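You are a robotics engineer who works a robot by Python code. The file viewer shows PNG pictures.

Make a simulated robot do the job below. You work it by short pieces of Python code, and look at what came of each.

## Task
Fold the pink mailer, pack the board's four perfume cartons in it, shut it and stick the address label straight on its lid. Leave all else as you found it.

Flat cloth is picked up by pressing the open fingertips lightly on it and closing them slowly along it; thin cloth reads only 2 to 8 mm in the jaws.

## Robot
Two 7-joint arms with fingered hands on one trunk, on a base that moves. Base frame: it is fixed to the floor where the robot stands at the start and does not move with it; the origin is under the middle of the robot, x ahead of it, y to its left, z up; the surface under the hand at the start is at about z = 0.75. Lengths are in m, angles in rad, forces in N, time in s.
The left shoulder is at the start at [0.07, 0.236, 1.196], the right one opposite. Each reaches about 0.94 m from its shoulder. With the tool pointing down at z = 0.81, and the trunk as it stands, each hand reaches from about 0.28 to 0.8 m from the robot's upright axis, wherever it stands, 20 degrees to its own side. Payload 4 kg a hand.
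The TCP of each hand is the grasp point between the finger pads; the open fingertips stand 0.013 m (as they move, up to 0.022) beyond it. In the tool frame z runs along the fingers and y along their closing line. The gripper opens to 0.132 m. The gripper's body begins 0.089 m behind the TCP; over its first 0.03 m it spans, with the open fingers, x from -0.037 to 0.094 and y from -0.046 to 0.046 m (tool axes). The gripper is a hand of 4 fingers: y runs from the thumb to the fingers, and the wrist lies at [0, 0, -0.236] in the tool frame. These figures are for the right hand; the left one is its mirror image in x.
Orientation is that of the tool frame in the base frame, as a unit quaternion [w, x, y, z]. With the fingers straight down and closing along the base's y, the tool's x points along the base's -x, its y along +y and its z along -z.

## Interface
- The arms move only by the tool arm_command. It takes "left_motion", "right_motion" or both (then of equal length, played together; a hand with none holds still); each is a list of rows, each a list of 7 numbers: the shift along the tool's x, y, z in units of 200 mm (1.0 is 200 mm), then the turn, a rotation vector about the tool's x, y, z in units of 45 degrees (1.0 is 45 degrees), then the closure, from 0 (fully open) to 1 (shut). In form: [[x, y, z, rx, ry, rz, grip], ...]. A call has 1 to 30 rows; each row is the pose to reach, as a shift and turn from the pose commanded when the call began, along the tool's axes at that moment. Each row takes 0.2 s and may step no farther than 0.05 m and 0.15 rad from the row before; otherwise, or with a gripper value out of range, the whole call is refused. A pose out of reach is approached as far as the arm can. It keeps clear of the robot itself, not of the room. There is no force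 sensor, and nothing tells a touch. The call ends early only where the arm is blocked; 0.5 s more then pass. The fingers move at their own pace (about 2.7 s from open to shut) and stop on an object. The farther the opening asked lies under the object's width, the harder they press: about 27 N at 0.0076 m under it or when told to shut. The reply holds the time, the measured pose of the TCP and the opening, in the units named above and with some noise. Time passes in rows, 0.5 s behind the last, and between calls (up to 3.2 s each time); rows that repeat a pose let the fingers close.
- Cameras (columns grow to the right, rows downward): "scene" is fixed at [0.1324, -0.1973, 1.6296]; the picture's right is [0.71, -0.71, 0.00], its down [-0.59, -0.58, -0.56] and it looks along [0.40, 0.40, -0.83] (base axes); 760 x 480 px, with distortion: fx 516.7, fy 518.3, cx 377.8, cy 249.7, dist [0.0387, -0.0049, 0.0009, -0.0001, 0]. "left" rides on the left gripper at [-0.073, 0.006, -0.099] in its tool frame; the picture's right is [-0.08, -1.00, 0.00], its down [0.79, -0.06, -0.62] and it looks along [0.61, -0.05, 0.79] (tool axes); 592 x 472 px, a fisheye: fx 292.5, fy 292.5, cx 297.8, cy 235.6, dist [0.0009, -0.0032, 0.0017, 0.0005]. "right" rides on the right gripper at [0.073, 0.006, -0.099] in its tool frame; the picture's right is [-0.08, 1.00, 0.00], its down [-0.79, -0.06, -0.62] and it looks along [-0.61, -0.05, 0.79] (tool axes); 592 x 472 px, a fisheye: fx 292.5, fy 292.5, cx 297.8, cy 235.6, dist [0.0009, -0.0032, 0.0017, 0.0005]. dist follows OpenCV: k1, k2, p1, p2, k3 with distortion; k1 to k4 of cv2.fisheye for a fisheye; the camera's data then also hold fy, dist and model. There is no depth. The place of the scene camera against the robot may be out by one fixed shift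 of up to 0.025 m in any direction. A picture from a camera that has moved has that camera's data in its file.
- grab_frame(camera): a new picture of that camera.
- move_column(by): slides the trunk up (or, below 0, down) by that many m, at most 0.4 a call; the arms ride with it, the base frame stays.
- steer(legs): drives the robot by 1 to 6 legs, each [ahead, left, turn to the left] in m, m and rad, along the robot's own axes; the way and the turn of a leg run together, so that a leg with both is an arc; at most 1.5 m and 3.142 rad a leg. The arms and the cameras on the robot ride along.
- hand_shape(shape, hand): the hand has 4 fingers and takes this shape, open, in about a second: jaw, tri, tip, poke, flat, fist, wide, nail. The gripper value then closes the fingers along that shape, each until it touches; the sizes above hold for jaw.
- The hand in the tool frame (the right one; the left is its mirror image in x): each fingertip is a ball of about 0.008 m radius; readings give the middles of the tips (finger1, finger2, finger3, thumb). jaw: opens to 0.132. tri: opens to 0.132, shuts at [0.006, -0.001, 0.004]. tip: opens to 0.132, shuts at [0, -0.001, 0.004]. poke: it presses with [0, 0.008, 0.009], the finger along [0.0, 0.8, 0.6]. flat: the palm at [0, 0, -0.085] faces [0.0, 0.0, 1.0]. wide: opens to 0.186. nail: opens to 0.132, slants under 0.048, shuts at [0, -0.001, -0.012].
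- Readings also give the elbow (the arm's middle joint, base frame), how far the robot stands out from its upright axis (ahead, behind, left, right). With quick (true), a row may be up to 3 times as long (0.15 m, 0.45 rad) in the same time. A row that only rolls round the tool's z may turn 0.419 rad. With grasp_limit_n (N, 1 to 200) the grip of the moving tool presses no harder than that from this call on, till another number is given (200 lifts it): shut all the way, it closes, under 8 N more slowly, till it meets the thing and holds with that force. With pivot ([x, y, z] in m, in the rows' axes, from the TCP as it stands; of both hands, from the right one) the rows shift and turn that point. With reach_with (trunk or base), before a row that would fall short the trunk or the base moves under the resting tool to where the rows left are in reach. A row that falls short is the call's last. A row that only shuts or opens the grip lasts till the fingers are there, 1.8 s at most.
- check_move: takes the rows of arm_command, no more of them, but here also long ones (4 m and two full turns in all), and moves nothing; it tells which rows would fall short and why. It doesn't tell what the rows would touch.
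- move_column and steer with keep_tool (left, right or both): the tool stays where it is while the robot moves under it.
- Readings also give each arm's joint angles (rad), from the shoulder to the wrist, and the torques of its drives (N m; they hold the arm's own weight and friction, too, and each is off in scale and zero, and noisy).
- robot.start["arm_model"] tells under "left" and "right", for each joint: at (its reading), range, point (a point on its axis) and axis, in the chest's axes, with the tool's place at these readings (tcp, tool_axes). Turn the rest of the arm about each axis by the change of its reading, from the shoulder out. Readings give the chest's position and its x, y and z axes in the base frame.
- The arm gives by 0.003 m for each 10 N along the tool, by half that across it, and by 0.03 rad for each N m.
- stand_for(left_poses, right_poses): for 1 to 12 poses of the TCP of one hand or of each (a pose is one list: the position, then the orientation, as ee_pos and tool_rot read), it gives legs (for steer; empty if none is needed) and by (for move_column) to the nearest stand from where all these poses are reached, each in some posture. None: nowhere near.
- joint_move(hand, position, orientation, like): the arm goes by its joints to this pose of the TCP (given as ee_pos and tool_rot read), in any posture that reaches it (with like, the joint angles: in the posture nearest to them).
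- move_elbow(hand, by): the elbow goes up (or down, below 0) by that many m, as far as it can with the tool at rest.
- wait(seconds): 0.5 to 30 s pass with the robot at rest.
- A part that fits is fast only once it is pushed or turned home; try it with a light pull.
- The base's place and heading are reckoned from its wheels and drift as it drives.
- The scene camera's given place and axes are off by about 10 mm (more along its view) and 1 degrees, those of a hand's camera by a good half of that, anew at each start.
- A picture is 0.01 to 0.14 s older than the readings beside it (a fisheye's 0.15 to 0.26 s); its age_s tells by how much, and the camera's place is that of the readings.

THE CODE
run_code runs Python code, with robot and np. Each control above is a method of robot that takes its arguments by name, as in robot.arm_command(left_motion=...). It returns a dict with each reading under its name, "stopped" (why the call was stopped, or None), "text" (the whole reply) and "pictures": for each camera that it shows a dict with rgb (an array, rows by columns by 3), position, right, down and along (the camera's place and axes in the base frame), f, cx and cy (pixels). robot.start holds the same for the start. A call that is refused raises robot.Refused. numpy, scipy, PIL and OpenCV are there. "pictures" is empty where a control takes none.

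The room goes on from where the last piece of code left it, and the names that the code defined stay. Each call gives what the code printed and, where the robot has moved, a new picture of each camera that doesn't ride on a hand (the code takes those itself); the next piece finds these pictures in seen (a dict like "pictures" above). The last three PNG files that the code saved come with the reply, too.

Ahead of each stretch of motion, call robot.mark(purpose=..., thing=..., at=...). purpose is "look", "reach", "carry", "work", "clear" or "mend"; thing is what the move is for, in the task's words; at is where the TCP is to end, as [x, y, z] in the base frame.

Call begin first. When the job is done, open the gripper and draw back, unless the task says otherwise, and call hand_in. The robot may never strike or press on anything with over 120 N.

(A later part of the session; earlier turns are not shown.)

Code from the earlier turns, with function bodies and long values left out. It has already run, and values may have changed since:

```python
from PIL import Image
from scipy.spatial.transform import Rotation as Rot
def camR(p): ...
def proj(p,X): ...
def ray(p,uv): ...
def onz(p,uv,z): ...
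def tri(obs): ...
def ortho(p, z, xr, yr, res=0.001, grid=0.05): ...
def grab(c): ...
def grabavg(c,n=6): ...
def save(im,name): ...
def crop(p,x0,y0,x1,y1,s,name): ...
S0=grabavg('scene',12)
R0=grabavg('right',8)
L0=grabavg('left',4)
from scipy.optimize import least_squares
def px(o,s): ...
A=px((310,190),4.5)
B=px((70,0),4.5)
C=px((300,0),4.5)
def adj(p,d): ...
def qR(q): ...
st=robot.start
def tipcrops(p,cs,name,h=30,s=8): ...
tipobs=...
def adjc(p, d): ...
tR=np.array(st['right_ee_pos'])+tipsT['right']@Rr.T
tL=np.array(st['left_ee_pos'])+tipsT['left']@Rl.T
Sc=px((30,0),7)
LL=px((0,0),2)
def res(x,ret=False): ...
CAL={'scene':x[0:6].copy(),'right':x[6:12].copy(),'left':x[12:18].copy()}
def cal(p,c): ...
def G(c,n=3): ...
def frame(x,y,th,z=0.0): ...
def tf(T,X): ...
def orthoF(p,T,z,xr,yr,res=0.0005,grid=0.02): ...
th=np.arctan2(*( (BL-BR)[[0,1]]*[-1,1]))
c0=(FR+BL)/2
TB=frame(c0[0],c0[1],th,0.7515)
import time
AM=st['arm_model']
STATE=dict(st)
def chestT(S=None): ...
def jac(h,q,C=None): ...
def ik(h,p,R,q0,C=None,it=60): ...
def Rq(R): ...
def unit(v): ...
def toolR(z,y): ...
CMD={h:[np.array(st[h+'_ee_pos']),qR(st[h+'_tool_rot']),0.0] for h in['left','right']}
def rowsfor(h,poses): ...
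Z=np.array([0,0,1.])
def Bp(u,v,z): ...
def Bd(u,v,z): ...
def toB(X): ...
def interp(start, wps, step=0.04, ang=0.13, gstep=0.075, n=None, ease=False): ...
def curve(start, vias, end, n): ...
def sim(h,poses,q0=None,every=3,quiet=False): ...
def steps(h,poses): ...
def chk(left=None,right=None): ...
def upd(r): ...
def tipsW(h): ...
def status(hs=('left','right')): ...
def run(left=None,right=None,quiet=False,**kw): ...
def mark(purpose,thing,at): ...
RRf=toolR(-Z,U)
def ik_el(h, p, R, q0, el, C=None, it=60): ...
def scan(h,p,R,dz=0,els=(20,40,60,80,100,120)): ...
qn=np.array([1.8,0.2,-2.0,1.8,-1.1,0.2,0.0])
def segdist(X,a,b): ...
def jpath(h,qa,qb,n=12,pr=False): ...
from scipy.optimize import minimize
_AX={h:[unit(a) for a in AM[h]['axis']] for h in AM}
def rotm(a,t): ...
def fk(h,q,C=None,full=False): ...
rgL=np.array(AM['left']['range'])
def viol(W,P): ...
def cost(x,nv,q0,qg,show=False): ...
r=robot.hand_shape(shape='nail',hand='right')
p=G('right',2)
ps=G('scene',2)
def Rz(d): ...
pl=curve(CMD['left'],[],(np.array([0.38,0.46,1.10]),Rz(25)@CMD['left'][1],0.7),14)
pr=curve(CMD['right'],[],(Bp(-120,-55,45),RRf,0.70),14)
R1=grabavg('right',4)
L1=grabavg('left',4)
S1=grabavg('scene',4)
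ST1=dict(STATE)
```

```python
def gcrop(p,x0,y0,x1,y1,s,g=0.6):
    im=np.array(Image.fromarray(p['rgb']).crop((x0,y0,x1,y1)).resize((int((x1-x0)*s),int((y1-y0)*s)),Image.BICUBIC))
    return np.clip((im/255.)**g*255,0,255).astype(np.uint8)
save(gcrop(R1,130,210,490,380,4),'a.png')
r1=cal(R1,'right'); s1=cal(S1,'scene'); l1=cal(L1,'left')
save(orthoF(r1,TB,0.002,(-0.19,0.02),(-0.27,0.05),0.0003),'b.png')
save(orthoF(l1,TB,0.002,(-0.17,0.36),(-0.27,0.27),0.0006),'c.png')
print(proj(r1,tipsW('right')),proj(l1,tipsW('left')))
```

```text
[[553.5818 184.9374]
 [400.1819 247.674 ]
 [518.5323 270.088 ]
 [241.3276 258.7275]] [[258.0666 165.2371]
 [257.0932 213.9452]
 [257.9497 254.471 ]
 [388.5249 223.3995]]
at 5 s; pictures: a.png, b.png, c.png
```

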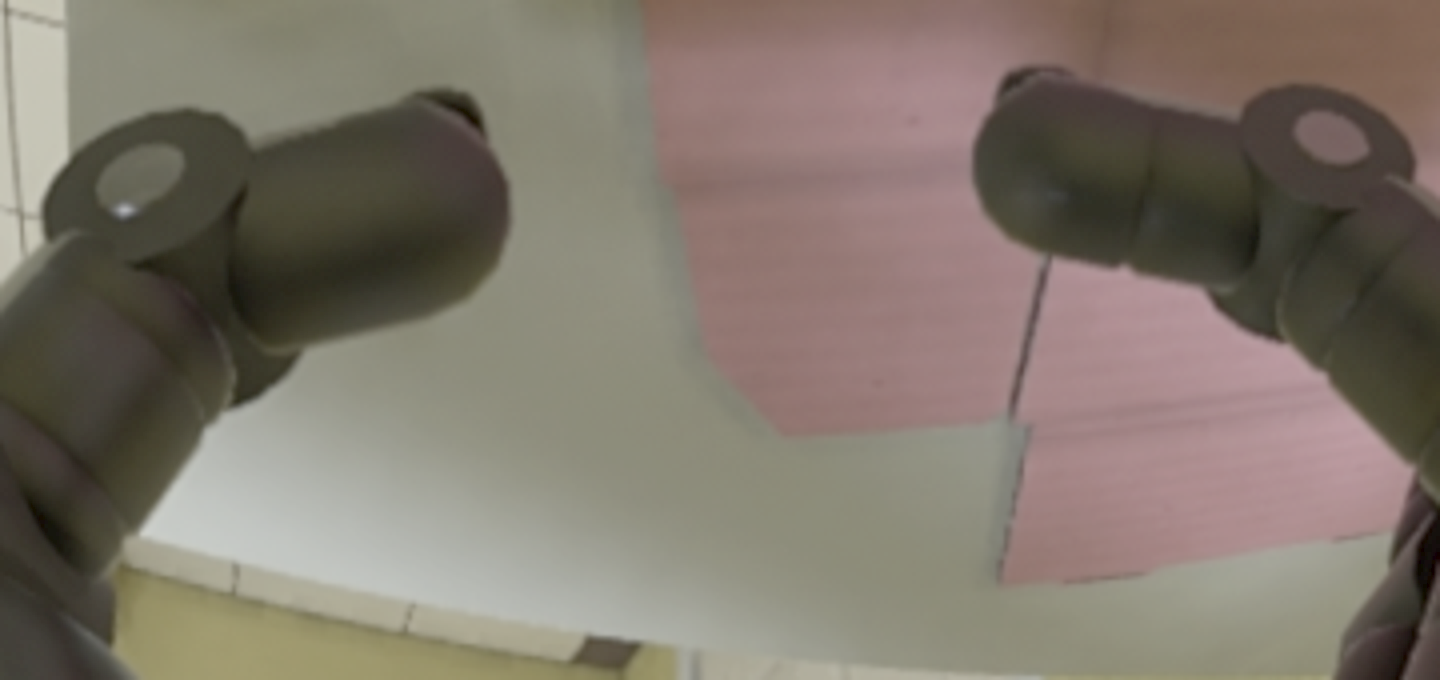

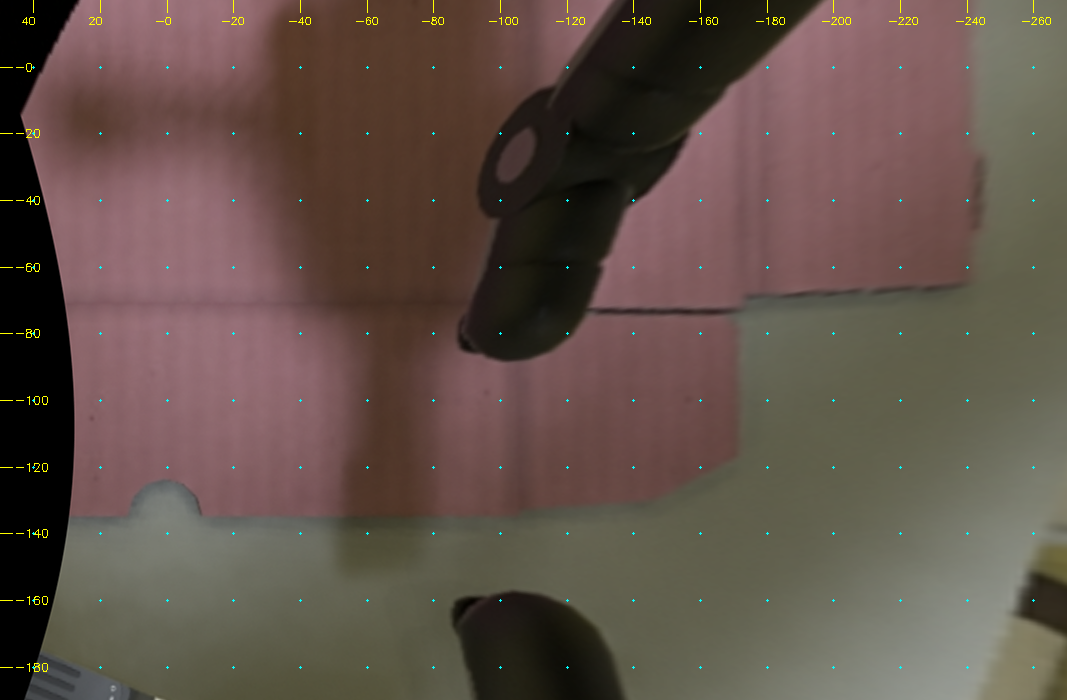

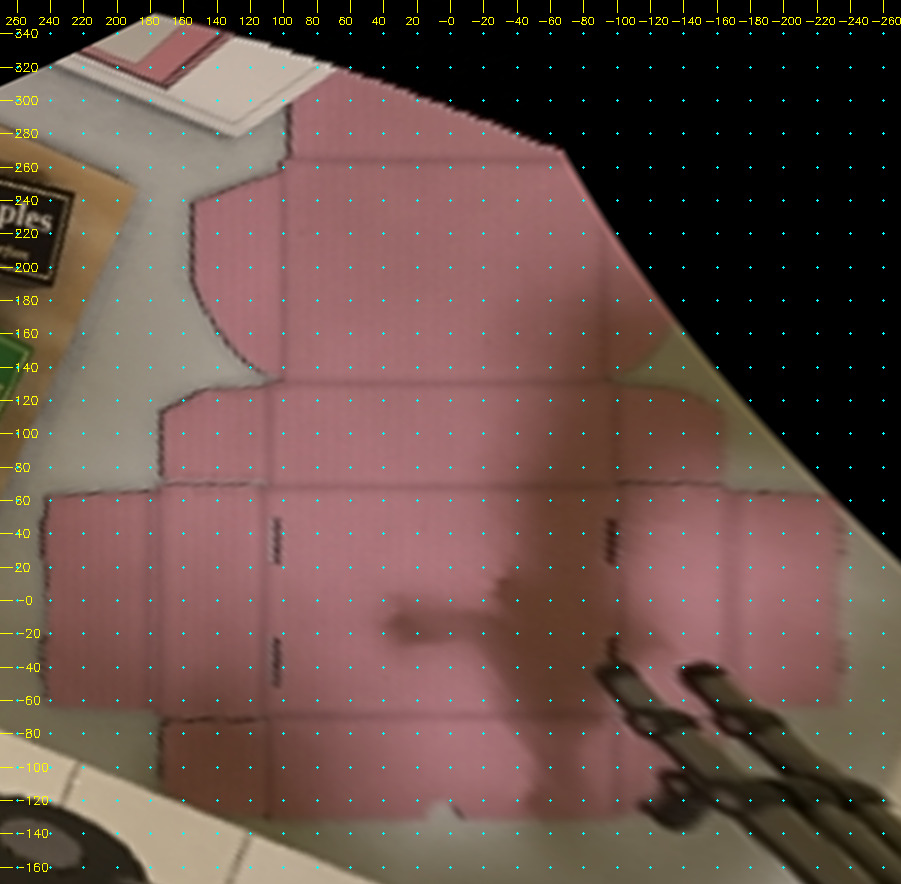

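```python
def inTool(p,h,uv,x,S=None):
    S=S or STATE
    R=qR(S[h+'_tool_rot']); o=R.T@(p['position']-np.array(S[h+'_ee_pos'])); d=ray(p,uv)[0]@R
    return (o+d*(x-o[0])/d[0])*1000
N=px((130,210),4)
for nm,uv,x in[('th ball',N(412,203),0),('th nail',N(470,94),.004),('th nail2',N(487,130),-.002),('th nail root',N(420,93),.004),('th DIP',N(142,175),.011),('th PIP',(98,327),.013),
   ('f ball',N(1062,165),0),('f nail',N(1010,72),.004),('f DIP',N(1331,137),.010)]:
    print(nm,np.round(inTool(r1,'right',uv,x),1))
for nm,uv,x in[('Lf1 DIP',(210,161),-.033),('Lf1 PIP',(147,214),-.034),('Lth DIP',(421,232),-.011),('Lth PIP',(490,287),-.013),('Lf1 base',(160,430),-.03),('Lth base',(465,420),-.0)]:
    print(nm,np.round(inTool(l1,'left',uv,x),1))
r0=cal(R0,'right')
for nm,uv,x in[('open th DIP',(116,253),.011),('open th PIP',(109,322),.013),('open f1 DIP',(530,180),.033),('open f1 PIP',(570,244),.034)]:
    print(nm,np.round(inTool(r0,'right',uv,x,st),1))
save(gcrop(R1,215,220,275,280,12,0.5),'a.png')
```

```text
th ball [  0.  -31.  -12.7]
th nail [  4.  -26.4  -2.8]
th nail2 [ -2.  -26.1  -0.8]
th nail root [  4.  -31.2  -2.3]
th DIP [ 11.  -50.5 -20.2]
th PIP [ 13.  -60.6 -51.6]
f ball [  0.   25.6 -12.3]
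f nail [ 4.  22.3 -4. ]
f DIP [ 10.   44.8 -22.2]
Lf1 DIP [-33.   40.7 -14.5]
Lf1 PIP [-34.   48.3 -46.4]
Lth DIP [-11.  -34.9 -16.8]
Lth PIP [-13.  -50.1 -46.9]
Lf1 base [-30.   31.7 -90.6]
Lth base [  0.  -33.1 -83.5]
open th DIP [ 11.  -69.8 -19. ]
open th PIP [ 13.  -55.1 -49.6]
open f1 DIP [ 33.   65.4 -22.6]
open f1 PIP [ 34.   54.4 -52.4]
at 5 s; pictures: a.png
```

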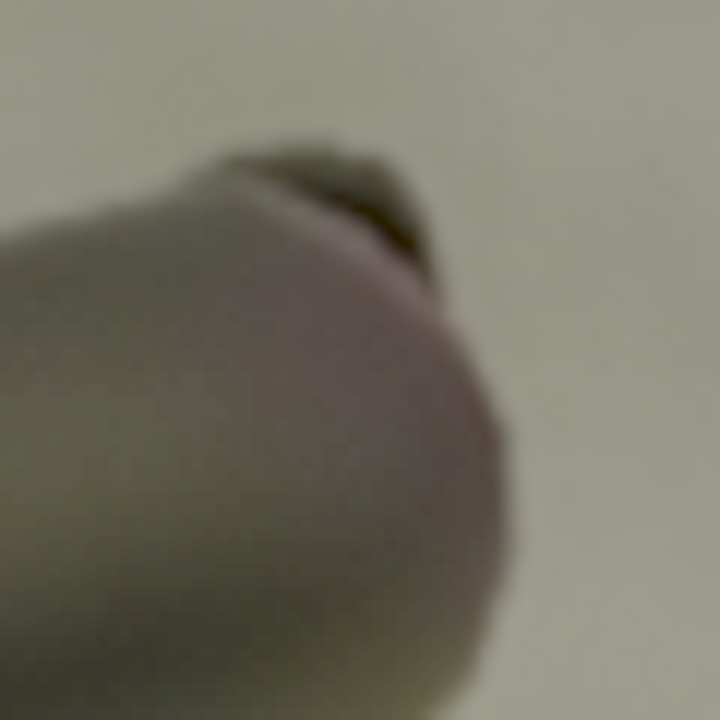

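```python
crop(L1,420,30,592,260,6,'a.png')
crop(R1,240,20,540,380,3.5,'b.png')
```

```text
at 5 s; pictures: a.png, b.png
```

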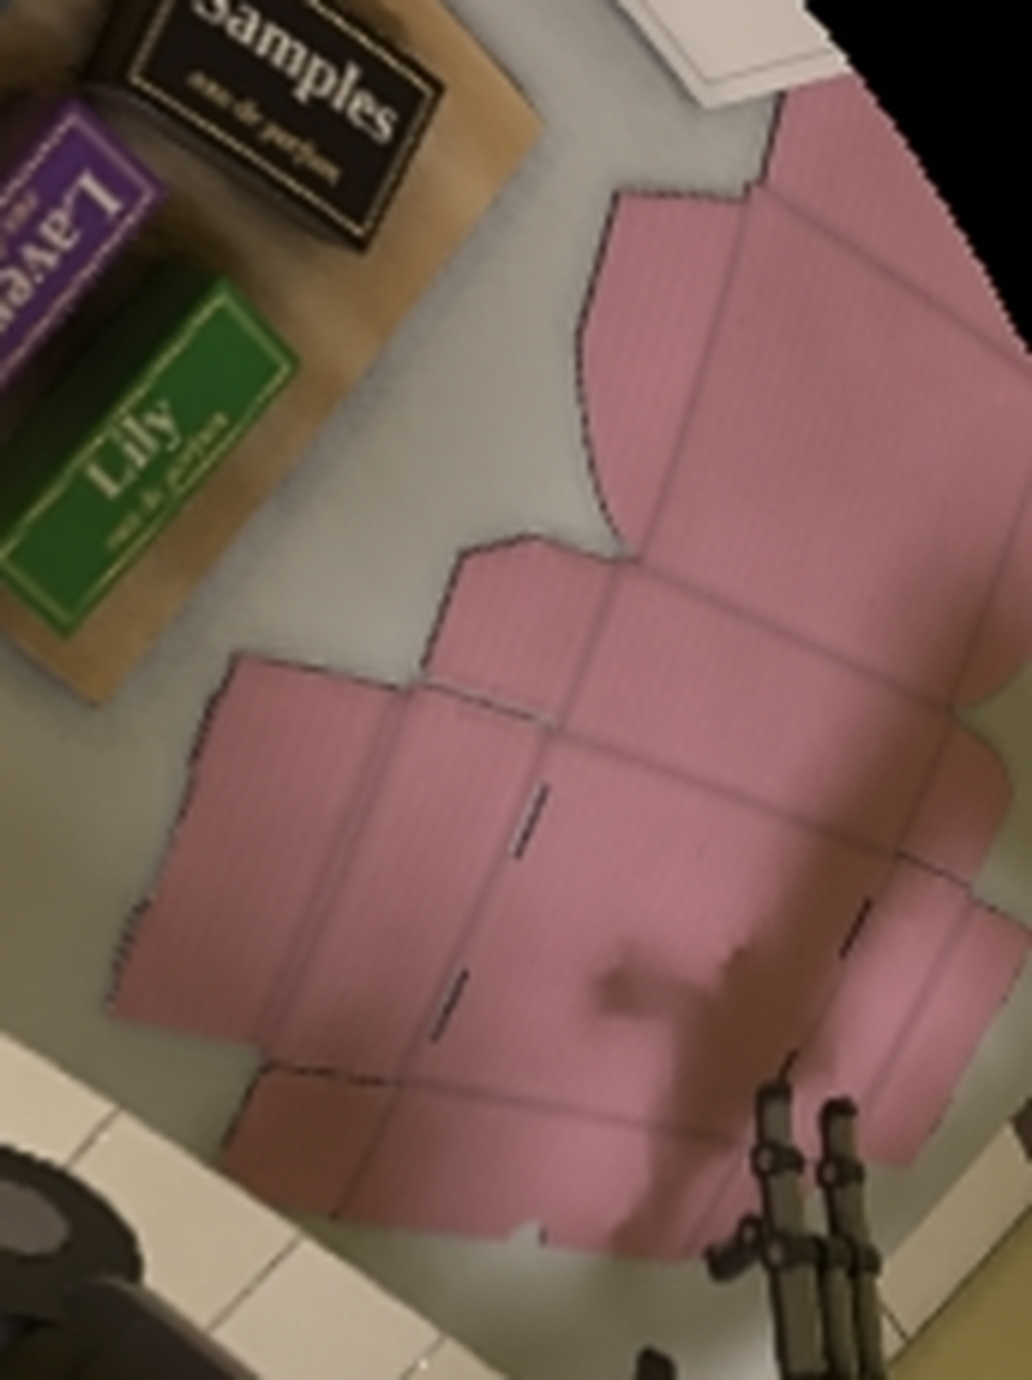

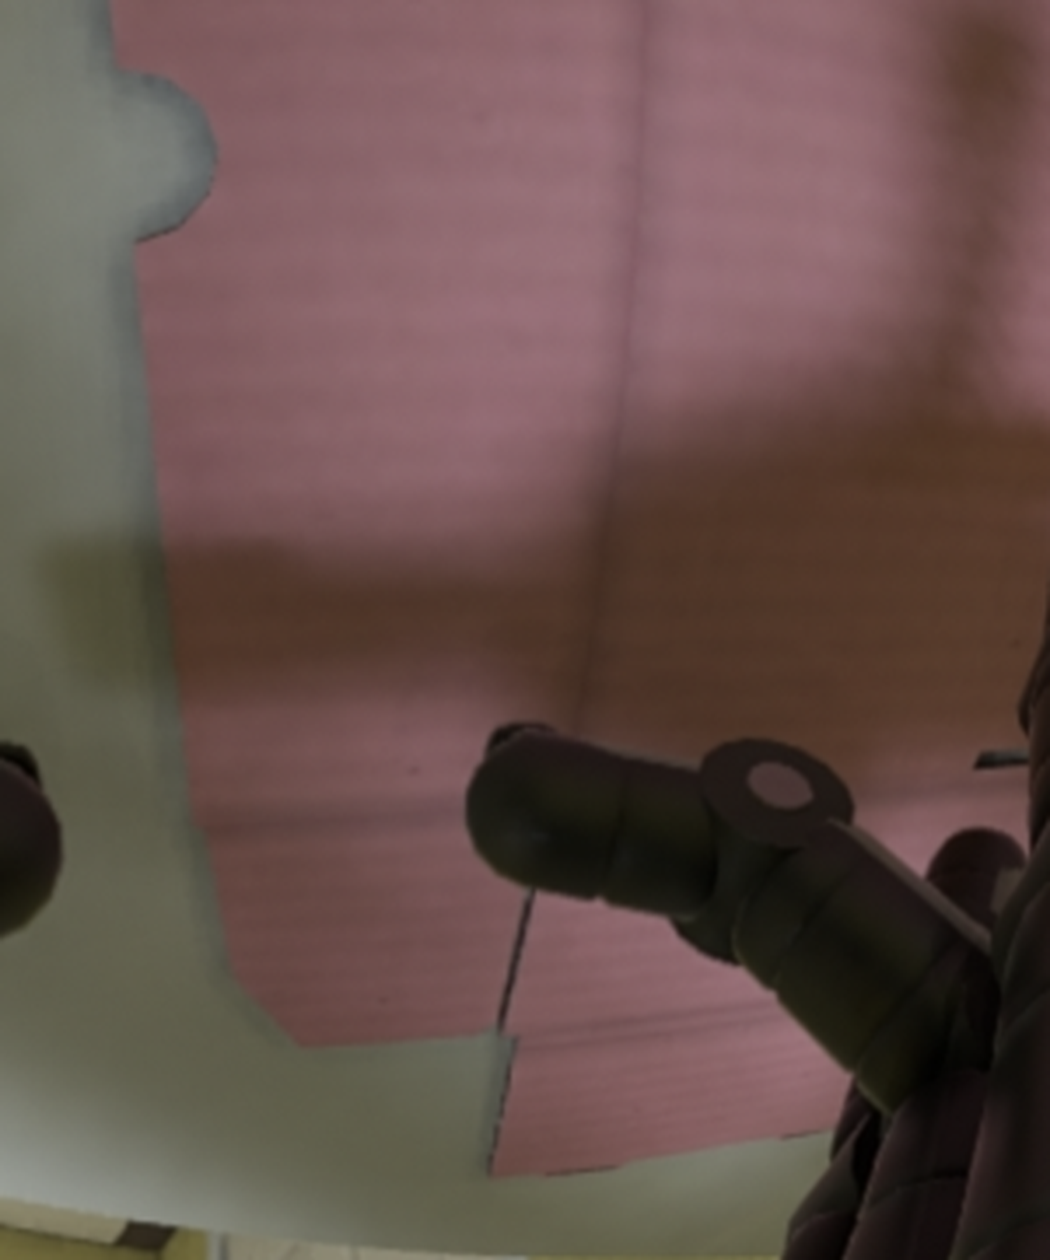

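```python
RB=px((240,20),3.5); LB=px((420,30),6)
F0={'cor':(71,106),'inn':(63,240),'sl':(72,170),'ear':(115,170),'so':(51,102),'si':(22.5,102),'wing':(241,151),'notch':(132,11),'lid':(133,99)}
OB=[('S0','cor',-1,-1,A(915,975)),('S0','cor',1,-1,A(1000,649)),('S0','cor',1,1,A(492,474)),('S0','cor',-1,1,A(378,774)),
('S0','so',-1,-1,A(918,920)),('S0','si',-1,-1,A(933,852)),('S0','si',1,-1,A(961,748)),('S0','so',1,-1,A(973,686)),('S0','si',1,1,A(468,576)),('S0','so',1,1,A(486,519)),('S0','si',-1,1,A(429,672)),('S0','so',-1,1,A(406,730)),
('S0','inn',1,-1,A(1337,778)),('S0','inn',1,1,A(197,394)),('S0','inn',-1,1,A(80,646)),('S0','sl',1,1,A(362,429)),('S0','sl',1,-1,A(1160,695)),('S0','sl',-1,-1,A(1088,1043)),('S0','sl',-1,1,A(225,720)),
('S0','ear',1,1,A(388,348)),('S0','ear',1,-1,A(1176,607)),('S0','ear',-1,1,A(186,822)),('S0','wing',1,1,A(522,145)),('S0','wing',1,-1,A(1182,343)),('S0','notch',-1,1,A(562,1014)),('S0','notch',-1,-1,A(622,1038)),
('R0','cor',-1,-1,B(420,163)),('R0','cor',1,-1,B(737,655)),('R0','cor',1,1,C(537,288)),('R0','so',-1,-1,B(480,222)),('R0','si',-1,-1,B(537,322)),('R0','si',1,-1,B(642,480)),('R0','so',1,-1,B(703,578)),('R0','si',1,1,C(445,94)),('R0','so',1,1,C(489,210)),
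('R0','inn',1,-1,B(345,862)),('R0','inn',1,1,C(971,135)),('R0','inn',-1,-1,B(80,514)),('R0','sl',1,1,C(765,222)),('R0','sl',1,-1,B(548,766)),('R0','sl',-1,-1,B(230,320)),('R0','ear',1,1,C(808,383)),('R0','ear',1,-1,B(628,895)),('R0','ear',-1,-1,B(142,200)),('R0','wing',1,-1,B(922,1186)),
('R1','notch',-1,1,RB(116,70)),('R1','notch',-1,-1,RB(134,243)),('R1','ear',-1,-1,RB(300,1047)),('R1','sl',-1,-1,RB(500,1034)),('R1','inn',-1,-1,RB(492,1178)),('R1','so',-1,-1,RB(980,761)),
('L1','inn',1,1,LB(238,656)),('L1','inn',-1,1,LB(110,1012)),('L1','sl',1,1,LB(424,680)),('L1','cor',1,1,LB(555,722)),('L1','ear',1,1,LB(461,554)),('L1','wing',1,1,LB(617,194)),('L1','cor',-1,1,LB(402,1082)),('L1','sl',-1,1,LB(262,1070)),
('L1','so',1,1,LB(542,786)),('L1','si',1,1,LB(514,857)),('L1','si',-1,1,LB(464,970)),('L1','so',-1,1,LB(430,1040)),('L1','cor',1,-1,LB(898,854)),('L1','sl',1,-1,LB(968,886))]
PIC={'S0':(S0,'scene'),'R0':(R0,'right'),'R1':(R1,'right'),'L0':(L0,'left'),'L1':(L1,'left')}
def W_(S,h): return np.array(S[h+'_ee_pos'])+np.array(S[h+'_fingertips'])@qR(S[h+'_tool_rot']).T
TIP=[('R0',tR,tipobs['right'],1.3),('L0',tL,tipobs['left'],1.3),('R1',W_(ST1,'right')[[3,1]],np.array([N(411,203),N(1061,165)]),1.5),
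('L1',W_(ST1,'left'),np.array([LL(517,329),LL(517,426),LL(518,505),LL(772,448)]),1.7),
('S0',np.array([tR[0],tR[3],tL[3],tL[1]]),np.array([A(657,228),A(1076,452),Sc(605,1000),Sc(272,690)]),1.2)]
keys=list(F0); pk=list(PIC)
def res2(x):
    c={'scene':x[0:6],'right':x[6:12],'left':x[12:18]}; T=frame(x[18],x[19],x[20],x[21]); Fm=x[22:22+2*len(keys)].reshape(-1,2); ex=x[22+2*len(keys):].reshape(-1,6)
    P={k:adjc(adjc(p,ex[i]*(n!='scene')),c[n]) for i,(k,(p,n)) in enumerate(PIC.items())}
    out=[x[0:3]/0.018,x[3:6]/0.015,x[6:9]/[.007,.007,.01],x[9:12]/0.009,x[12:15]/[.007,.007,.01],x[15:18]/0.009,[(x[21]-0.752)/0.005],(ex/[5e-4,5e-4,5e-4,.002,.002,.002]).ravel(),(Fm-np.array([F0[k] for k in keys])).ravel()/10]
    for k,X,o,sg in TIP: out.append(((proj(adjc(PIC[k][0],c[PIC[k][1]]),X)-o)/sg).ravel())
    for k,f,su,sv,o in OB:
        m=Fm[keys.index(f)]; out.append((proj(P[k],tf(T,[su*m[0]/1000,sv*m[1]/1000,0]))[0]-o)/0.6)
    return np.concatenate(out)
x0=np.r_[CAL['scene'],CAL['right'],CAL['left'],c0[0],c0[1],th,0.7536,np.array([F0[k] for k in keys]).ravel(),np.zeros(6*len(PIC))]
sol=least_squares(res2,x0,loss='soft_l1',x_scale='jac'); x=sol.x
print(x[:22]); print(np.sqrt(np.diag(np.linalg.inv(sol.jac.T@sol.jac)))[:22]); print(dict(zip(keys,np.round(x[22:40].reshape(-1,2),1).tolist()))); print(np.round(sol.fun[-2*len(OB)-36:],1))
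```

```text
[ 0.0007  0.02   -0.0013 -0.0071  0.0013  0.0207 -0.0058 -0.0017  0.0162 -0.0031 -0.0031 -0.0082 -0.0113  0.0013  0.0018  0.0019 -0.0007  0.011   0.4861
 -0.0573  0.3929  0.7527]
[0.004  0.0051 0.0018 0.0055 0.0041 0.0022 0.0008 0.0005 0.0009 0.0032 0.0037 0.0029 0.0006 0.0006 0.0008 0.0042 0.003  0.0029 0.0009 0.0006 0.0027 0.0012]
{'cor': [71.0, 106.2], 'inn': [63.1, 238.7], 'sl': [72.1, 168.7], 'ear': [114.2, 169.9], 'so': [50.1, 101.7], 'si': [22.6, 102.2], 'wing': [240.6, 150.5], 'notch': [132.7, 11.0], 'lid': [133.0, 99.0]}
[  -1.2   -0.1   -0.5    0.3   -0.2    0.9   -3.9    1.2    0.1   -0.1    0.1   -0.4    0.1   -0.3   -0.6   -0.1    1.6   -0.3    1.    -1.1    0.1    0.4
   -0.6    0.5   -0.4    1.1    1.4   -0.5    1.4    0.1   -0.6   -1.    -0.8   -0.9    0.5    0.5    0.5    0.4   -1.2   -1.7    1.2    0.6   -0.     0.7
   -0.3   -0.3    0.7    0.4   -0.1   -0.1    0.5    0.    -0.6   -0.1    1.2    0.6    0.1   -0.2    0.4    0.9   -0.2    0.     0.8   -0.2   -0.9   -0.3
   -1.6   -0.6   -1.6    0.2   -0.4   -0.1    1.5    1.3    0.4    0.     0.4   -0.5   -0.6   -1.2    0.2   -0.3   -0.1   -0.     0.1    0.7   -0.8    0.1
   -0.1    0.7   -0.4    0.3    0.1   -0.3    0.1    0.8    0.9   -0.5   -0.     0.2    0.9   -0.9   -0.3   -0.2   -0.3   -0.9   -0.7   -0.1    0.2   -0.4
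    0.9   -1.4   -0.1   -0.    -2.7    2.6   -0.8    0.6    1.     0.5    0.1    1.     0.5   -0.7   -0.5   -0.3    0.3   -0.4   -0.2   -0.1    2.1   -0.2
   -0.1   -2.3    0.5    0.3 -148.6   10.5    0.1   -0.3   -0.8    1.2   -0.4   -0.3    0.4    1.1    0.5    0.     0.4   -0.2   -0.6    1.     1.1   -1.1
    0.3   -0.2   -0.5   -0.1   -0.6    0.3    0.6   -0.6   -0.8    0.3    0.4   -0.5]
at 5 s; pictures: none, as the robot has not moved
```

```python
OB=[o if not(o[0]=='R1' and o[1]=='so') else ('R1','si',1,-1,o[4]) for o in OB]
sol=least_squares(res2,x,loss='soft_l1',x_scale='jac'); x=sol.x
print(x[:22], np.abs(sol.fun).max())
CAL={'scene':x[0:6].copy(),'right':x[6:12].copy(),'left':x[12:18].copy()}
ZT=x[21]-0.0018
TB=frame(x[18],x[19],x[20],ZT); U=TB[:3,0].copy(); V=TB[:3,1].copy()
RLh=toolR(-Z,-U)
print(ZT); status()
pg=np.array([0.47,0.17,1.06]); Rg=toolR(Bd(0,-0.25,-1),-U)
for el in(40,55,70): 
    qg,e,P=ik_el('left',pg,Rg,qn,el); print(qg,e,P[3])
```

```text
[ 0.0007  0.0194 -0.0014 -0.0078  0.0012  0.021  -0.0057 -0.0017  0.0161 -0.0026 -0.0038 -0.0081 -0.0113  0.0013  0.0018  0.0017 -0.001   0.0112  0.4859
 -0.0574  0.3927  0.7527] 3.8730740459909785
0.7509366384943743
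left B [ 98.9 517.5 350.6] dev [-1.3 -1.1  1.5] rot dev [ 0.2 -0.  -0. ] w 0.039 g 0.7
   tips [[120.7, 545.8, 346.0], [97.8, 545.5, 345.9], [74.3, 544.5, 345.7], [100.6, 488.1, 347.9]]
   q [2.723, -0.19, 2.11, 2.08, 0.728, 0.852, -1.52] tau [10.85, -4.41, -6.66, -6.87, -0.04, -0.11, -0.03]
right B [-120.9  -56.5   45.1] dev [-1.  -1.2 -0.5] rot dev [ 0.2 -0.   0. ] w 0.0391 g 0.7
   tips [[-24.6, -33.2, 51.6], [-92.9, -56.8, 55.6], [-24.5, -79.3, 53.0], [-149.0, -57.1, 56.5]]
   q [1.686, 0.628, -2.023, 2.171, -1.196, -0.136, 2.674] tau [18.82, 0.85, 8.06, -0.51, -0.02, -0.12, -0.08]
[ 2.7288  0.6009 -2.5656  2.1429 -0.6638  0.6057  0.2732] 0.000307331002875644 [0.2142 0.4155 1.4576]
[ 2.521   0.7659 -2.2438  2.122  -0.9927  0.5444  0.1877] 1.770978089725182e-09 [0.2427 0.4564 1.4031]
[ 2.2173  0.8619 -1.8341  2.0942 -1.3027  0.4601  0.1215] 6.221841933386896e-10 [0.2751 0.4773 1.3405]
at 5 s; pictures: none, as the robot has not moved
```

```python
pg=np.array([0.46,0.20,1.06]); Rg=toolR(Bd(0,-0.15,-1),-U)
qg,e,P=ik_el('left',pg,Rg,qn,60); print(qg,e)
mark('reach','base of the pink mailer, to hold it down',Bp(15,45,14))
try:
    r=robot.joint_move(hand='left',position=pg.tolist(),orientation=Rq(Rg),like=qg.tolist()); upd(r); print(r['stopped'],r['time'])
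    CMD['left']=[pg,Rg,CMD['left'][2]]; status()
except robot.Refused as e: print('refused',e)
```

```text
[ 2.4356  0.8082 -2.1074  2.1039 -1.2234  0.5449  0.0981] 1.4313067377098662e-12
refused it found no way there; nothing moved
at 5 s; pictures: scene
```

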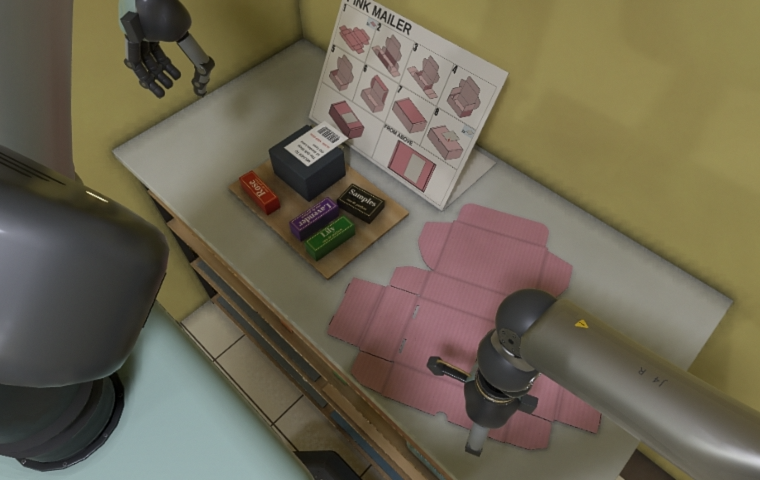

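```python
def fkv(h,Q,C=None):
    m=AM[h]; C=chestT() if C is None else C; n=len(Q)
    R=np.tile(C[:3,:3],(n,1,1)); t=np.tile(C[:3,3],(n,1)); pts=[]
    for i in range(7):
        a=_AX[h][i]; p=np.array(m['point'][i]); pts.append(R@p+t)
        K=np.array([[0,-a[2],a[1]],[a[2],0,-a[0]],[-a[1],a[0],0]]); d=(Q[:,i]-m['at'][i])[:,None,None]
        Ri=np.eye(3)+np.sin(d)*K+(1-np.cos(d))*(K@K); t=t+np.einsum('nij,nj->ni',R,p-Ri@p); R=R@Ri
    return R@np.array(m['tcp'])+t,R@np.array(m['tool_axes']).T,np.stack(pts,1)
rl=lambda a:np.maximum(a,0)
Cc=chestT()
def cost(x,nv,q0,qg,show=False):
    Q=np.vstack([q0,x.reshape(nv,7),qg]); n=11; t=np.linspace(0,1,n)[None,:,None]
    QQ=(Q[:-1,None]*(1-t)+Q[1:,None]*t).reshape(-1,7); T,R,P=fkv('left',QQ,Cc)
    v=0
    for X,r in((T,0.11),(P[:,5],0.08),(P[:,3],0.09)):
        v=v+rl(X[:,1]+r-0.79)**2+rl(X[:,0]+r-0.70-0.35*np.clip(X[:,2]-0.8,0,0.45))**2+rl(0.86+r-X[:,2])**2*np.clip((X[:,0]-0.1)/0.1,0,1)
        v=v+rl(0.27+r*0.5-np.hypot(X[:,0]-0.03,X[:,1]))**2
    v=v+rl(0.20-P[:,3,1])**2+rl(0.08-T[:,1])**2
    Ts=T.reshape(-1,n,3); a=Ts[:,:1]; d=Ts[:,-1:]-a; tt=np.clip(((Ts-a)*d).sum(-1)/((d*d).sum(-1)+1e-9),0,1); dev=np.linalg.norm(Ts-a-tt[...,None]*d,axis=-1)
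    zl=np.minimum(Ts[:,0,2],Ts[:,-1,2])[:,None]
    pen=v.sum()+(rl(dev-0.17)**2).sum()+(rl(zl-0.03-Ts[:,:,2])**2).sum()
    L=np.linalg.norm(np.diff(Ts,axis=1),axis=-1).sum(); Lz=np.linalg.norm(np.diff(R[:,:,2],axis=0),axis=-1).sum()
    if show:
        for i in range(0,len(QQ),1):
            if i%n%2==0: print('tcp',np.round(T[i],2),'z',np.round(R[i,:,2],2),'wr',np.round(P[i,5],2),'el',np.round(P[i,3],2),'dev',round(dev.ravel()[i],2))
        print('pen',pen,'L',L,'Lz',Lz)
    return 300*pen+L+0.15*Lz+0.01*(np.diff(Q,axis=0)**2).sum()
qs=np.array(STATE['left_joint angles'])
qg,e,P=ik_el('left',np.array([0.48,0.10,0.98]),toolR(Bd(0,-0.1,-1),-U),qn,60)
rng=np.random.default_rng(0); t0=time.time(); best={}
for nv,tries in((1,25),(2,14)):
    L=[]
    for k in range(tries):
        x0=np.concatenate([np.clip(qs+(qg-qs)*(j+1)/(nv+1)+rng.normal(0,0.6,7)+[-0.8,0,0,-0.8,0,0,0],rgL[:,0]+.1,rgL[:,1]-.1) for j in range(nv)])
        so=minimize(cost,x0,args=(nv,qs,qg),method='SLSQP',bounds=[(a+0.08,b-0.08) for a,b in rgL]*nv,options={'maxiter':80}); L.append(so)
    L.sort(key=lambda s:s.fun); best[nv]=L; print(nv,[round(s.fun,2) for s in L[:6]],time.time()-t0); print(L[0].x.reshape(nv,7)); cost(L[0].x,nv,qs,qg,True)
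```

```text
1 [np.float64(14.35), np.float64(14.62), np.float64(14.62), np.float64(14.62), np.float64(14.62), np.float64(14.62)] 6.7290732860565186
[[ 0.1595  2.4856 -1.7692  2.3724  1.3861  1.9271 -0.4593]]
tcp [0.38 0.46 1.11] z [ 0.  0. -1.] wr [0.38 0.46 1.34] el [0.23 0.19 1.51] dev 0.0
tcp [0.02 0.51 1.06] z [-0.41 -0.41 -0.81] wr [0.12 0.61 1.26] el [0.32 0.38 1.39] dev 0.22
tcp [-0.12  0.35  1.29] z [-0.46 -0.69 -0.56] wr [-0.01  0.52  1.42] el [0.27 0.51 1.25] dev 0.23
tcp [0.08 0.23 1.37] z [-0.51 -0.75 -0.42] wr [0.21 0.4  1.47] el [0.14 0.58 1.2 ] dev 0.24
tcp [0.19 0.26 1.21] z [-0.52 -0.84 -0.14] wr [0.31 0.46 1.24] el [0.02 0.57 1.29] dev 0.12
tcp [0.06 0.31 1.15] z [-0.19 -0.98 -0.04] wr [0.1  0.54 1.16] el [0.02 0.47 1.45] dev 0.0
tcp [0.06 0.31 1.15] z [-0.19 -0.98 -0.04] wr [0.1  0.54 1.16] el [0.02 0.47 1.45] dev 0.0
tcp [0.16 0.29 1.09] z [-0.   -0.97  0.25] wr [0.16 0.52 1.03] el [-0.01  0.55  1.32] dev 0.04
tcp [0.27 0.21 1.03] z [-0.06 -0.96  0.27] wr [0.28 0.44 0.97] el [0.05 0.58 1.2 ] dev 0.03
tcp [0.33 0.1  0.99] z [-0.28 -0.96 -0.03] wr [0.4  0.33 1.  ] el [0.18 0.56 1.16] dev 0.08
tcp [0.38 0.05 0.95] z [-0.36 -0.7  -0.61] wr [0.46 0.22 1.09] el [0.3  0.49 1.21] dev 0.11
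tcp [0.48 0.1  0.98] z [ 0.04 -0.09 -1.  ] wr [0.47 0.12 1.22] el [0.35 0.39 1.34] dev 0.0
pen 0.03753096090535715 L 1.9713090958345134 Lz 4.215937699824339
2 [np.float64(2.48), np.float64(2.48), np.float64(2.48), np.float64(2.48), np.float64(2.48), np.float64(2.48)] 32.37041711807251
[[ 1.3554 -0.1494  0.6131  2.1635  0.8886  1.8741 -0.9181]
 [ 0.3827  1.9031  0.0964  2.0588 -1.3861  1.8789 -0.3178]]
tcp [0.38 0.46 1.11] z [ 0.  0. -1.] wr [0.38 0.46 1.34] el [0.23 0.19 1.51] dev 0.0
tcp [0.25 0.5  1.09] z [-0.38 -0.03 -0.93] wr [0.34 0.51 1.31] el [0.3  0.2  1.46] dev 0.12
tcp [0.15 0.5  1.14] z [-0.66 -0.13 -0.74] wr [0.3  0.53 1.31] el [0.36 0.2  1.4 ] dev 0.17
tcp [0.1  0.47 1.21] z [-0.81 -0.26 -0.53] wr [0.29 0.53 1.34] el [0.4  0.21 1.32] dev 0.16
tcp [0.1  0.4  1.28] z [-0.85 -0.39 -0.36] wr [0.3  0.49 1.36] el [0.42 0.2  1.24] dev 0.09
tcp [0.14 0.33 1.31] z [-0.84 -0.48 -0.26] wr [0.34 0.44 1.37] el [0.41 0.2  1.15] dev 0.0
tcp [0.14 0.33 1.31] z [-0.84 -0.48 -0.26] wr [0.34 0.44 1.37] el [0.41 0.2  1.15] dev 0.0
tcp [0.13 0.32 1.33] z [-0.7  -0.63 -0.34] wr [0.3  0.47 1.41] el [0.39 0.34 1.09] dev 0.02
tcp [0.15 0.31 1.34] z [-0.67 -0.64 -0.39] wr [0.31 0.46 1.43] el [0.31 0.46 1.07] dev 0.03
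tcp [0.18 0.29 1.34] z [-0.69 -0.64 -0.32] wr [0.34 0.44 1.41] el [0.2  0.54 1.11] dev 0.04
tcp [0.21 0.28 1.32] z [-0.65 -0.73 -0.22] wr [0.36 0.45 1.37] el [0.11 0.58 1.2 ] dev 0.03
tcp [0.24 0.27 1.29] z [-0.47 -0.85 -0.22] wr [0.35 0.47 1.34] el [0.06 0.56 1.32] dev 0.0
tcp [0.24 0.27 1.29] z [-0.47 -0.85 -0.22] wr [0.35 0.47 1.34] el [0.06 0.56 1.32] dev 0.0
tcp [0.29 0.27 1.21] z [-0.38 -0.9  -0.23] wr [0.38 0.48 1.26] el [0.09 0.58 1.23] dev 0.04
tcp [0.34 0.21 1.14] z [-0.4  -0.86 -0.31] wr [0.43 0.42 1.21] el [0.16 0.57 1.17] dev 0.02
tcp [0.37 0.13 1.08] z [-0.42 -0.74 -0.53] wr [0.47 0.3  1.2 ] el [0.26 0.53 1.18] dev 0.04
tcp [0.41 0.08 1.02] z [-0.3  -0.48 -0.82] wr [0.48 0.19 1.21] el [0.33 0.46 1.24] dev 0.06
tcp [0.48 0.1  0.98] z [ 0.04 -0.09 -1.  ] wr [0.47 0.12 1.22] el [0.35 0.39 1.34] dev 0.0
pen 0.0016292081603861371 L 1.1797150113468957 Lz 3.5160416046885166
at 5 s; pictures: none, as the robot has not moved
```

```python
Rnow=CMD['left'][1]
def tiltR(R,dirxy,deg):
    d=unit([dirxy[0],dirxy[1],0]); return Rot.from_rotvec(np.cross(-Z,d)*np.radians(deg)).as_matrix()@R
for pe,tl in(([0.55,0.54,1.0],18),([0.55,0.58,0.98],22)):
    pe=np.array(pe); Re=tiltR(Rnow,(0.85,0.53),tl); q=qs.copy()
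    for el in range(-20,-301,-28):
        q,e,P=ik_el('left',pe,Re,q,el); print(el,np.round(q,2),round(e,4),np.round(P[3],2))
    chk(curve(CMD['left'],[],(pe,Re,0.8),8))
```

```text
-20 [ 2.44  0.09  2.38  1.75  0.47  0.41 -1.47] 0.0 [0.31 0.29 1.44]
-48 [ 2.11 -0.1   1.94  1.69  1.03  0.23 -1.2 ] 0.0 [0.38 0.23 1.37]
-76 [ 1.77 -0.15  1.5   1.6   1.47 -0.05 -1.03] 0.001 [0.41 0.21 1.27]
-104 [ 1.67 -0.2   1.43  1.63  1.47 -0.14 -0.99] 0.0234 [0.42 0.2  1.24]
-132 [ 1.57 -0.22  1.36  1.65  1.47 -0.22 -0.95] 0.0437 [0.42 0.19 1.2 ]
-160 [ 1.49 -0.24  1.3   1.66  1.47 -0.29 -0.9 ] 0.06 [0.42 0.18 1.18]
-188 [ 1.45 -0.24  1.26  1.66  1.47 -0.33 -0.88] 0.0686 [0.41 0.18 1.16]
-216 [ 1.49 -0.24  1.29  1.66  1.47 -0.3  -0.9 ] 0.061 [0.42 0.18 1.18]
-244 [ 1.67 -0.2   1.42  1.64  1.47 -0.14 -0.99] 0.0246 [0.42 0.2  1.23]
-272 [ 2.84  0.57  2.57  1.86 -0.02  0.36 -1.96] 0.0753 [0.18 0.43 1.46]
-300 [ 2.72  0.45  2.57  1.81  0.07  0.41 -1.84] 0.0526 [0.22 0.4  1.46]
every row is in reach
left fingertips at the last pose, as now bent (base frame): [[0.558, 0.575, 1.005], [0.538, 0.565, 0.998], [0.518, 0.556, 0.991], [0.562, 0.514, 0.998]]
-20 [ 2.39  0.17  2.35  1.73  0.47  0.29 -1.53] 0.0 [0.32 0.31 1.43]
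-48 [ 2.07 -0.02  1.94  1.66  0.99  0.12 -1.25] 0.0 [0.38 0.25 1.35]
-76 [ 1.72 -0.07  1.51  1.58  1.42 -0.16 -1.07] 0.0 [0.42 0.24 1.25]
-104 [ 1.58 -0.11  1.39  1.59  1.47 -0.29 -1.  ] 0.0205 [0.42 0.23 1.21]
-132 [ 1.46 -0.13  1.3   1.6   1.47 -0.4  -0.93] 0.0429 [0.42 0.22 1.17]
-160 [ 1.34 -0.14  1.2   1.6   1.47 -0.51 -0.84] 0.0641 [0.41 0.22 1.13]
-188 [ 1.21 -0.12  1.09  1.59  1.47 -0.65 -0.73] 0.0851 [0.4  0.22 1.09]
-216 [ 0.47  0.6   0.2   1.72  0.79 -2.01  0.95] 0.0288 [0.23 0.44 0.96]
-244 [ 0.43  0.69  0.08  1.74  1.02 -2.01  0.86] 0.0443 [0.21 0.46 0.97]
-272 [ 0.4   0.76  0.    1.77  1.16 -2.01  0.84] 0.0575 [0.2  0.47 0.98]
-300 [ 0.39  0.79 -0.04  1.79  1.22 -2.01  0.83] 0.0638 [0.19 0.48 0.98]
every row is in reach
left fingertips at the last pose, as now bent (base frame): [[0.558, 0.614, 0.987], [0.538, 0.606, 0.978], [0.519, 0.597, 0.97], [0.562, 0.554, 0.978]]
at 5 s; pictures: scene
```

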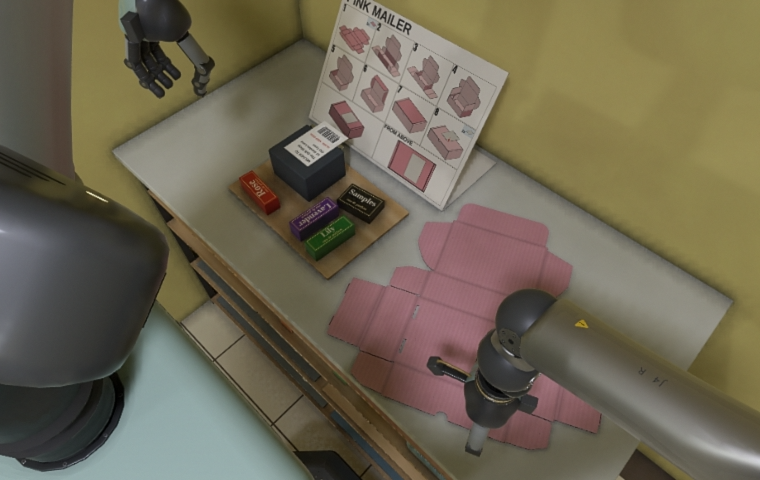

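```python
_cost=cost
def cost2(x,nv,q0,qg,show=False):
    Q=np.vstack([q0,x.reshape(nv,7),qg]); t=np.linspace(0,1,7)[None,:,None]
    QQ=(Q[:-1,None]*(1-t)+Q[1:,None]*t).reshape(-1,7); T,R,P=fkv('left',QQ,Cc)
    return _cost(x,nv,q0,qg,show)+100*(rl(0.36-T[:,0])**2).sum()+10*(rl(-0.25-R[:,0,2])**2).sum()
t0=time.time()
for nv,tries in((1,20),(2,14)):
    L=[]
    for k in range(tries):
        base=np.array([[1.2,0.2,0.3,1.2,0.5,-1.2,-0.3]]) if nv==1 else np.array([[1.6,0,1.3,1.3,1.0,-0.4,-1],[0.8,0.5,-0.5,1.2,-0.5,-1.2,0]])
        x0=np.clip(base+rng.normal(0,0.35,base.shape),rgL[:,0]+.1,rgL[:,1]-.1).ravel()
        so=minimize(cost2,x0,args=(nv,qs,qg),method='SLSQP',bounds=[(a+0.08,b-0.08) for a,b in rgL]*nv,options={'maxiter':80}); L.append(so)
    L.sort(key=lambda s:s.fun); best[nv]=L; print(nv,[round(float(s.fun),2) for s in L[:6]],time.time()-t0); print(L[0].x.reshape(nv,7)); cost2(L[0].x,nv,qs,qg,True)
```

```text
1 [60.47, 60.47, 60.47, 60.47, 60.47, 60.47] 6.796538352966309
[[-0.4327  0.609   1.0445  2.4333 -1.3861 -1.9271 -0.7106]]
tcp [0.38 0.46 1.11] z [ 0.  0. -1.] wr [0.38 0.46 1.34] el [0.23 0.19 1.51] dev 0.0
tcp [0.21 0.67 0.99] z [-0.4   0.5  -0.77] wr [0.3  0.55 1.18] el [0.38 0.25 1.36] dev 0.09
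tcp [0.06 0.79 1.17] z [-0.49  0.87  0.06] wr [0.18 0.59 1.16] el [0.41 0.31 1.16] dev 0.22
tcp [0.21 0.78 1.31] z [0.23 0.89 0.4 ] wr [0.15 0.57 1.22] el [0.31 0.36 0.98] dev 0.25
tcp [0.32 0.73 1.17] z [ 0.44  0.89 -0.16] wr [0.22 0.52 1.21] el [0.14 0.41 0.9 ] dev 0.13
tcp [0.23 0.69 1.07] z [-0.01  0.99 -0.12] wr [0.24 0.46 1.1 ] el [-0.03  0.45  0.95] dev 0.0
tcp [0.23 0.69 1.07] z [-0.01  0.99 -0.12] wr [0.24 0.46 1.1 ] el [-0.03  0.45  0.95] dev 0.0
tcp [0.52 0.5  1.01] z [ 0.71  0.58 -0.4 ] wr [0.35 0.36 1.11] el [0.12 0.44 0.92] dev 0.19
tcp [0.63 0.2  1.07] z [ 0.91 -0.17 -0.38] wr [0.41 0.24 1.16] el [0.26 0.42 0.97] dev 0.2
tcp [ 0.57 -0.02  1.08] z [ 0.59 -0.62 -0.52] wr [0.42 0.13 1.2 ] el [0.35 0.4  1.07] dev 0.17
tcp [ 0.49 -0.03  1.01] z [ 0.25 -0.49 -0.84] wr [0.43 0.08 1.2 ] el [0.38 0.39 1.2 ] dev 0.14
tcp [0.48 0.1  0.98] z [ 0.04 -0.09 -1.  ] wr [0.47 0.12 1.22] el [0.35 0.39 1.34] dev 0.0
pen 0.12007335921145092 L 2.321721758376876 Lz 6.966433293011179
2 [2.85, 2.85, 2.85, 2.85, 2.85, 2.97] 42.0127067565918
[[ 0.7406 -0.1689  1.1274  2.219   1.3861 -1.8112 -0.9242]
 [ 0.7878  0.9697 -0.7365  2.2492 -1.3861 -1.9236 -0.324 ]]
tcp [0.38 0.46 1.11] z [ 0.  0. -1.] wr [0.38 0.46 1.34] el [0.23 0.19 1.51] dev 0.0
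tcp [0.41 0.53 1.02] z [ 0.15  0.22 -0.97] wr [0.37 0.48 1.25] el [0.33 0.2  1.43] dev 0.04
tcp [0.42 0.61 0.98] z [ 0.29  0.45 -0.84] wr [0.35 0.5  1.18] el [0.4  0.2  1.31] dev 0.09
tcp [0.43 0.65 0.98] z [ 0.47  0.6  -0.65] wr [0.32 0.51 1.13] el [0.42 0.2  1.19] dev 0.11
tcp [0.46 0.63 0.99] z [ 0.71  0.54 -0.45] wr [0.29 0.5  1.09] el [0.39 0.2  1.06] dev 0.09
tcp [0.49 0.55 0.98] z [ 0.91  0.26 -0.33] wr [0.27 0.49 1.05] el [0.32 0.2  0.95] dev 0.0
tcp [0.49 0.55 0.98] z [ 0.91  0.26 -0.33] wr [0.27 0.49 1.05] el [0.32 0.2  0.95] dev 0.0
tcp [0.53 0.55 1.14] z [ 0.92  0.22 -0.32] wr [0.32 0.5  1.21] el [0.32 0.28 0.96] dev 0.13
tcp [0.57 0.49 1.24] z [ 0.87  0.33 -0.37] wr [0.36 0.41 1.33] el [0.32 0.34 0.98] dev 0.17
tcp [0.59 0.42 1.25] z [ 0.79  0.53 -0.3 ] wr [0.41 0.29 1.32] el [0.3 0.4 1. ] dev 0.15
tcp [0.61 0.38 1.2 ] z [ 0.76  0.65 -0.09] wr [0.43 0.22 1.22] el [0.28 0.46 1.03] dev 0.09
tcp [0.59 0.38 1.11] z [0.82 0.57 0.07] wr [0.4  0.25 1.09] el [0.24 0.51 1.06] dev 0.0
tcp [0.59 0.38 1.11] z [0.82 0.57 0.07] wr [0.4  0.25 1.09] el [0.24 0.51 1.06] dev 0.0
tcp [0.64 0.27 1.05] z [ 0.93  0.26 -0.24] wr [0.42 0.21 1.11] el [0.29 0.49 1.09] dev 0.09
tcp [0.64 0.16 1.01] z [ 0.86 -0.04 -0.52] wr [0.43 0.17 1.13] el [0.33 0.46 1.14] dev 0.12
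tcp [0.6  0.09 0.98] z [ 0.63 -0.2  -0.75] wr [0.45 0.14 1.16] el [0.35 0.44 1.2 ] dev 0.11
tcp [0.54 0.08 0.97] z [ 0.34 -0.2  -0.92] wr [0.46 0.12 1.18] el [0.36 0.41 1.27] dev 0.06
tcp [0.48 0.1  0.98] z [ 0.04 -0.09 -1.  ] wr [0.47 0.12 1.22] el [0.35 0.39 1.34] dev 0.0
pen 0.0015780066087132377 L 1.380260455217354 Lz 4.3555848585193635
at 5 s; pictures: none, as the robot has not moved
```

```python
via=best[2][0].x.reshape(2,7)
def jmove(h,q):
    W=fk(h,q); 
    try:
        r=robot.joint_move(hand=h,position=W[:3,3].tolist(),orientation=Rq(W[:3,:3]),like=list(map(float,q))); upd(r); print(r['stopped'],r['time'])
        CMD[h]=[W[:3,3].copy(),W[:3,:3].copy(),CMD[h][2]]; status((h,)); print(STATE[h+'_elbow']); return True
    except robot.Refused as e: print('refused',e); return False
if jmove('left',via[0]):
    pl=curve(CMD['left'],[[0.55,0.35,1.05],[0.50,0.10,1.0]],(Bp(15,45,60),RLh,0.85),30); print(steps('left',pl)); chk(pl)
    L2=grabavg('left',4); ST2=dict(STATE); crop(L2,0,0,592,472,2,'a.png')
```

```text
None 9.3
left B [232.7 558.3 227.3] dev [-0.5 -1.1  1. ] rot dev [0.1 0.1 0.3] w 0.0397 g 0.7
   tips [[248.7, 579.6, 251.7], [241.9, 585.0, 230.5], [235.0, 590.1, 208.6], [230.3, 529.4, 221.9]]
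   q [0.885, -0.253, 1.278, 2.253, 1.103, -1.761, -0.833] tau [13.63, 2.31, -9.45, 3.74, -0.65, -0.57, -0.05]
[0.3458, 0.1775, 0.9849]
(np.float64(0.025177360906178954), np.float64(0.08502663766824758))
left hand would fall short: row 4, 5, 6, 7, 8, 9, 10, 11, 12, 13, 14, 15, 16, 17, 18, 19, 20, 21, 22, 23, 24, 25, 26, 27, 28, 29, 30 (row 4: the arm would meet the robot's body; short by 0.015 m and 0.052 rad; another posture of the arm reaches the last pose; with reach_with the robot looks for a place from which the rows are in reach)
left fingertips at the last pose, as now bent (base frame): [[0.448, 0.0, 0.806], [0.457, -0.021, 0.806], [0.466, -0.042, 0.806], [0.509, 0.001, 0.808]]
at 9 s; pictures: scene, a.png
```

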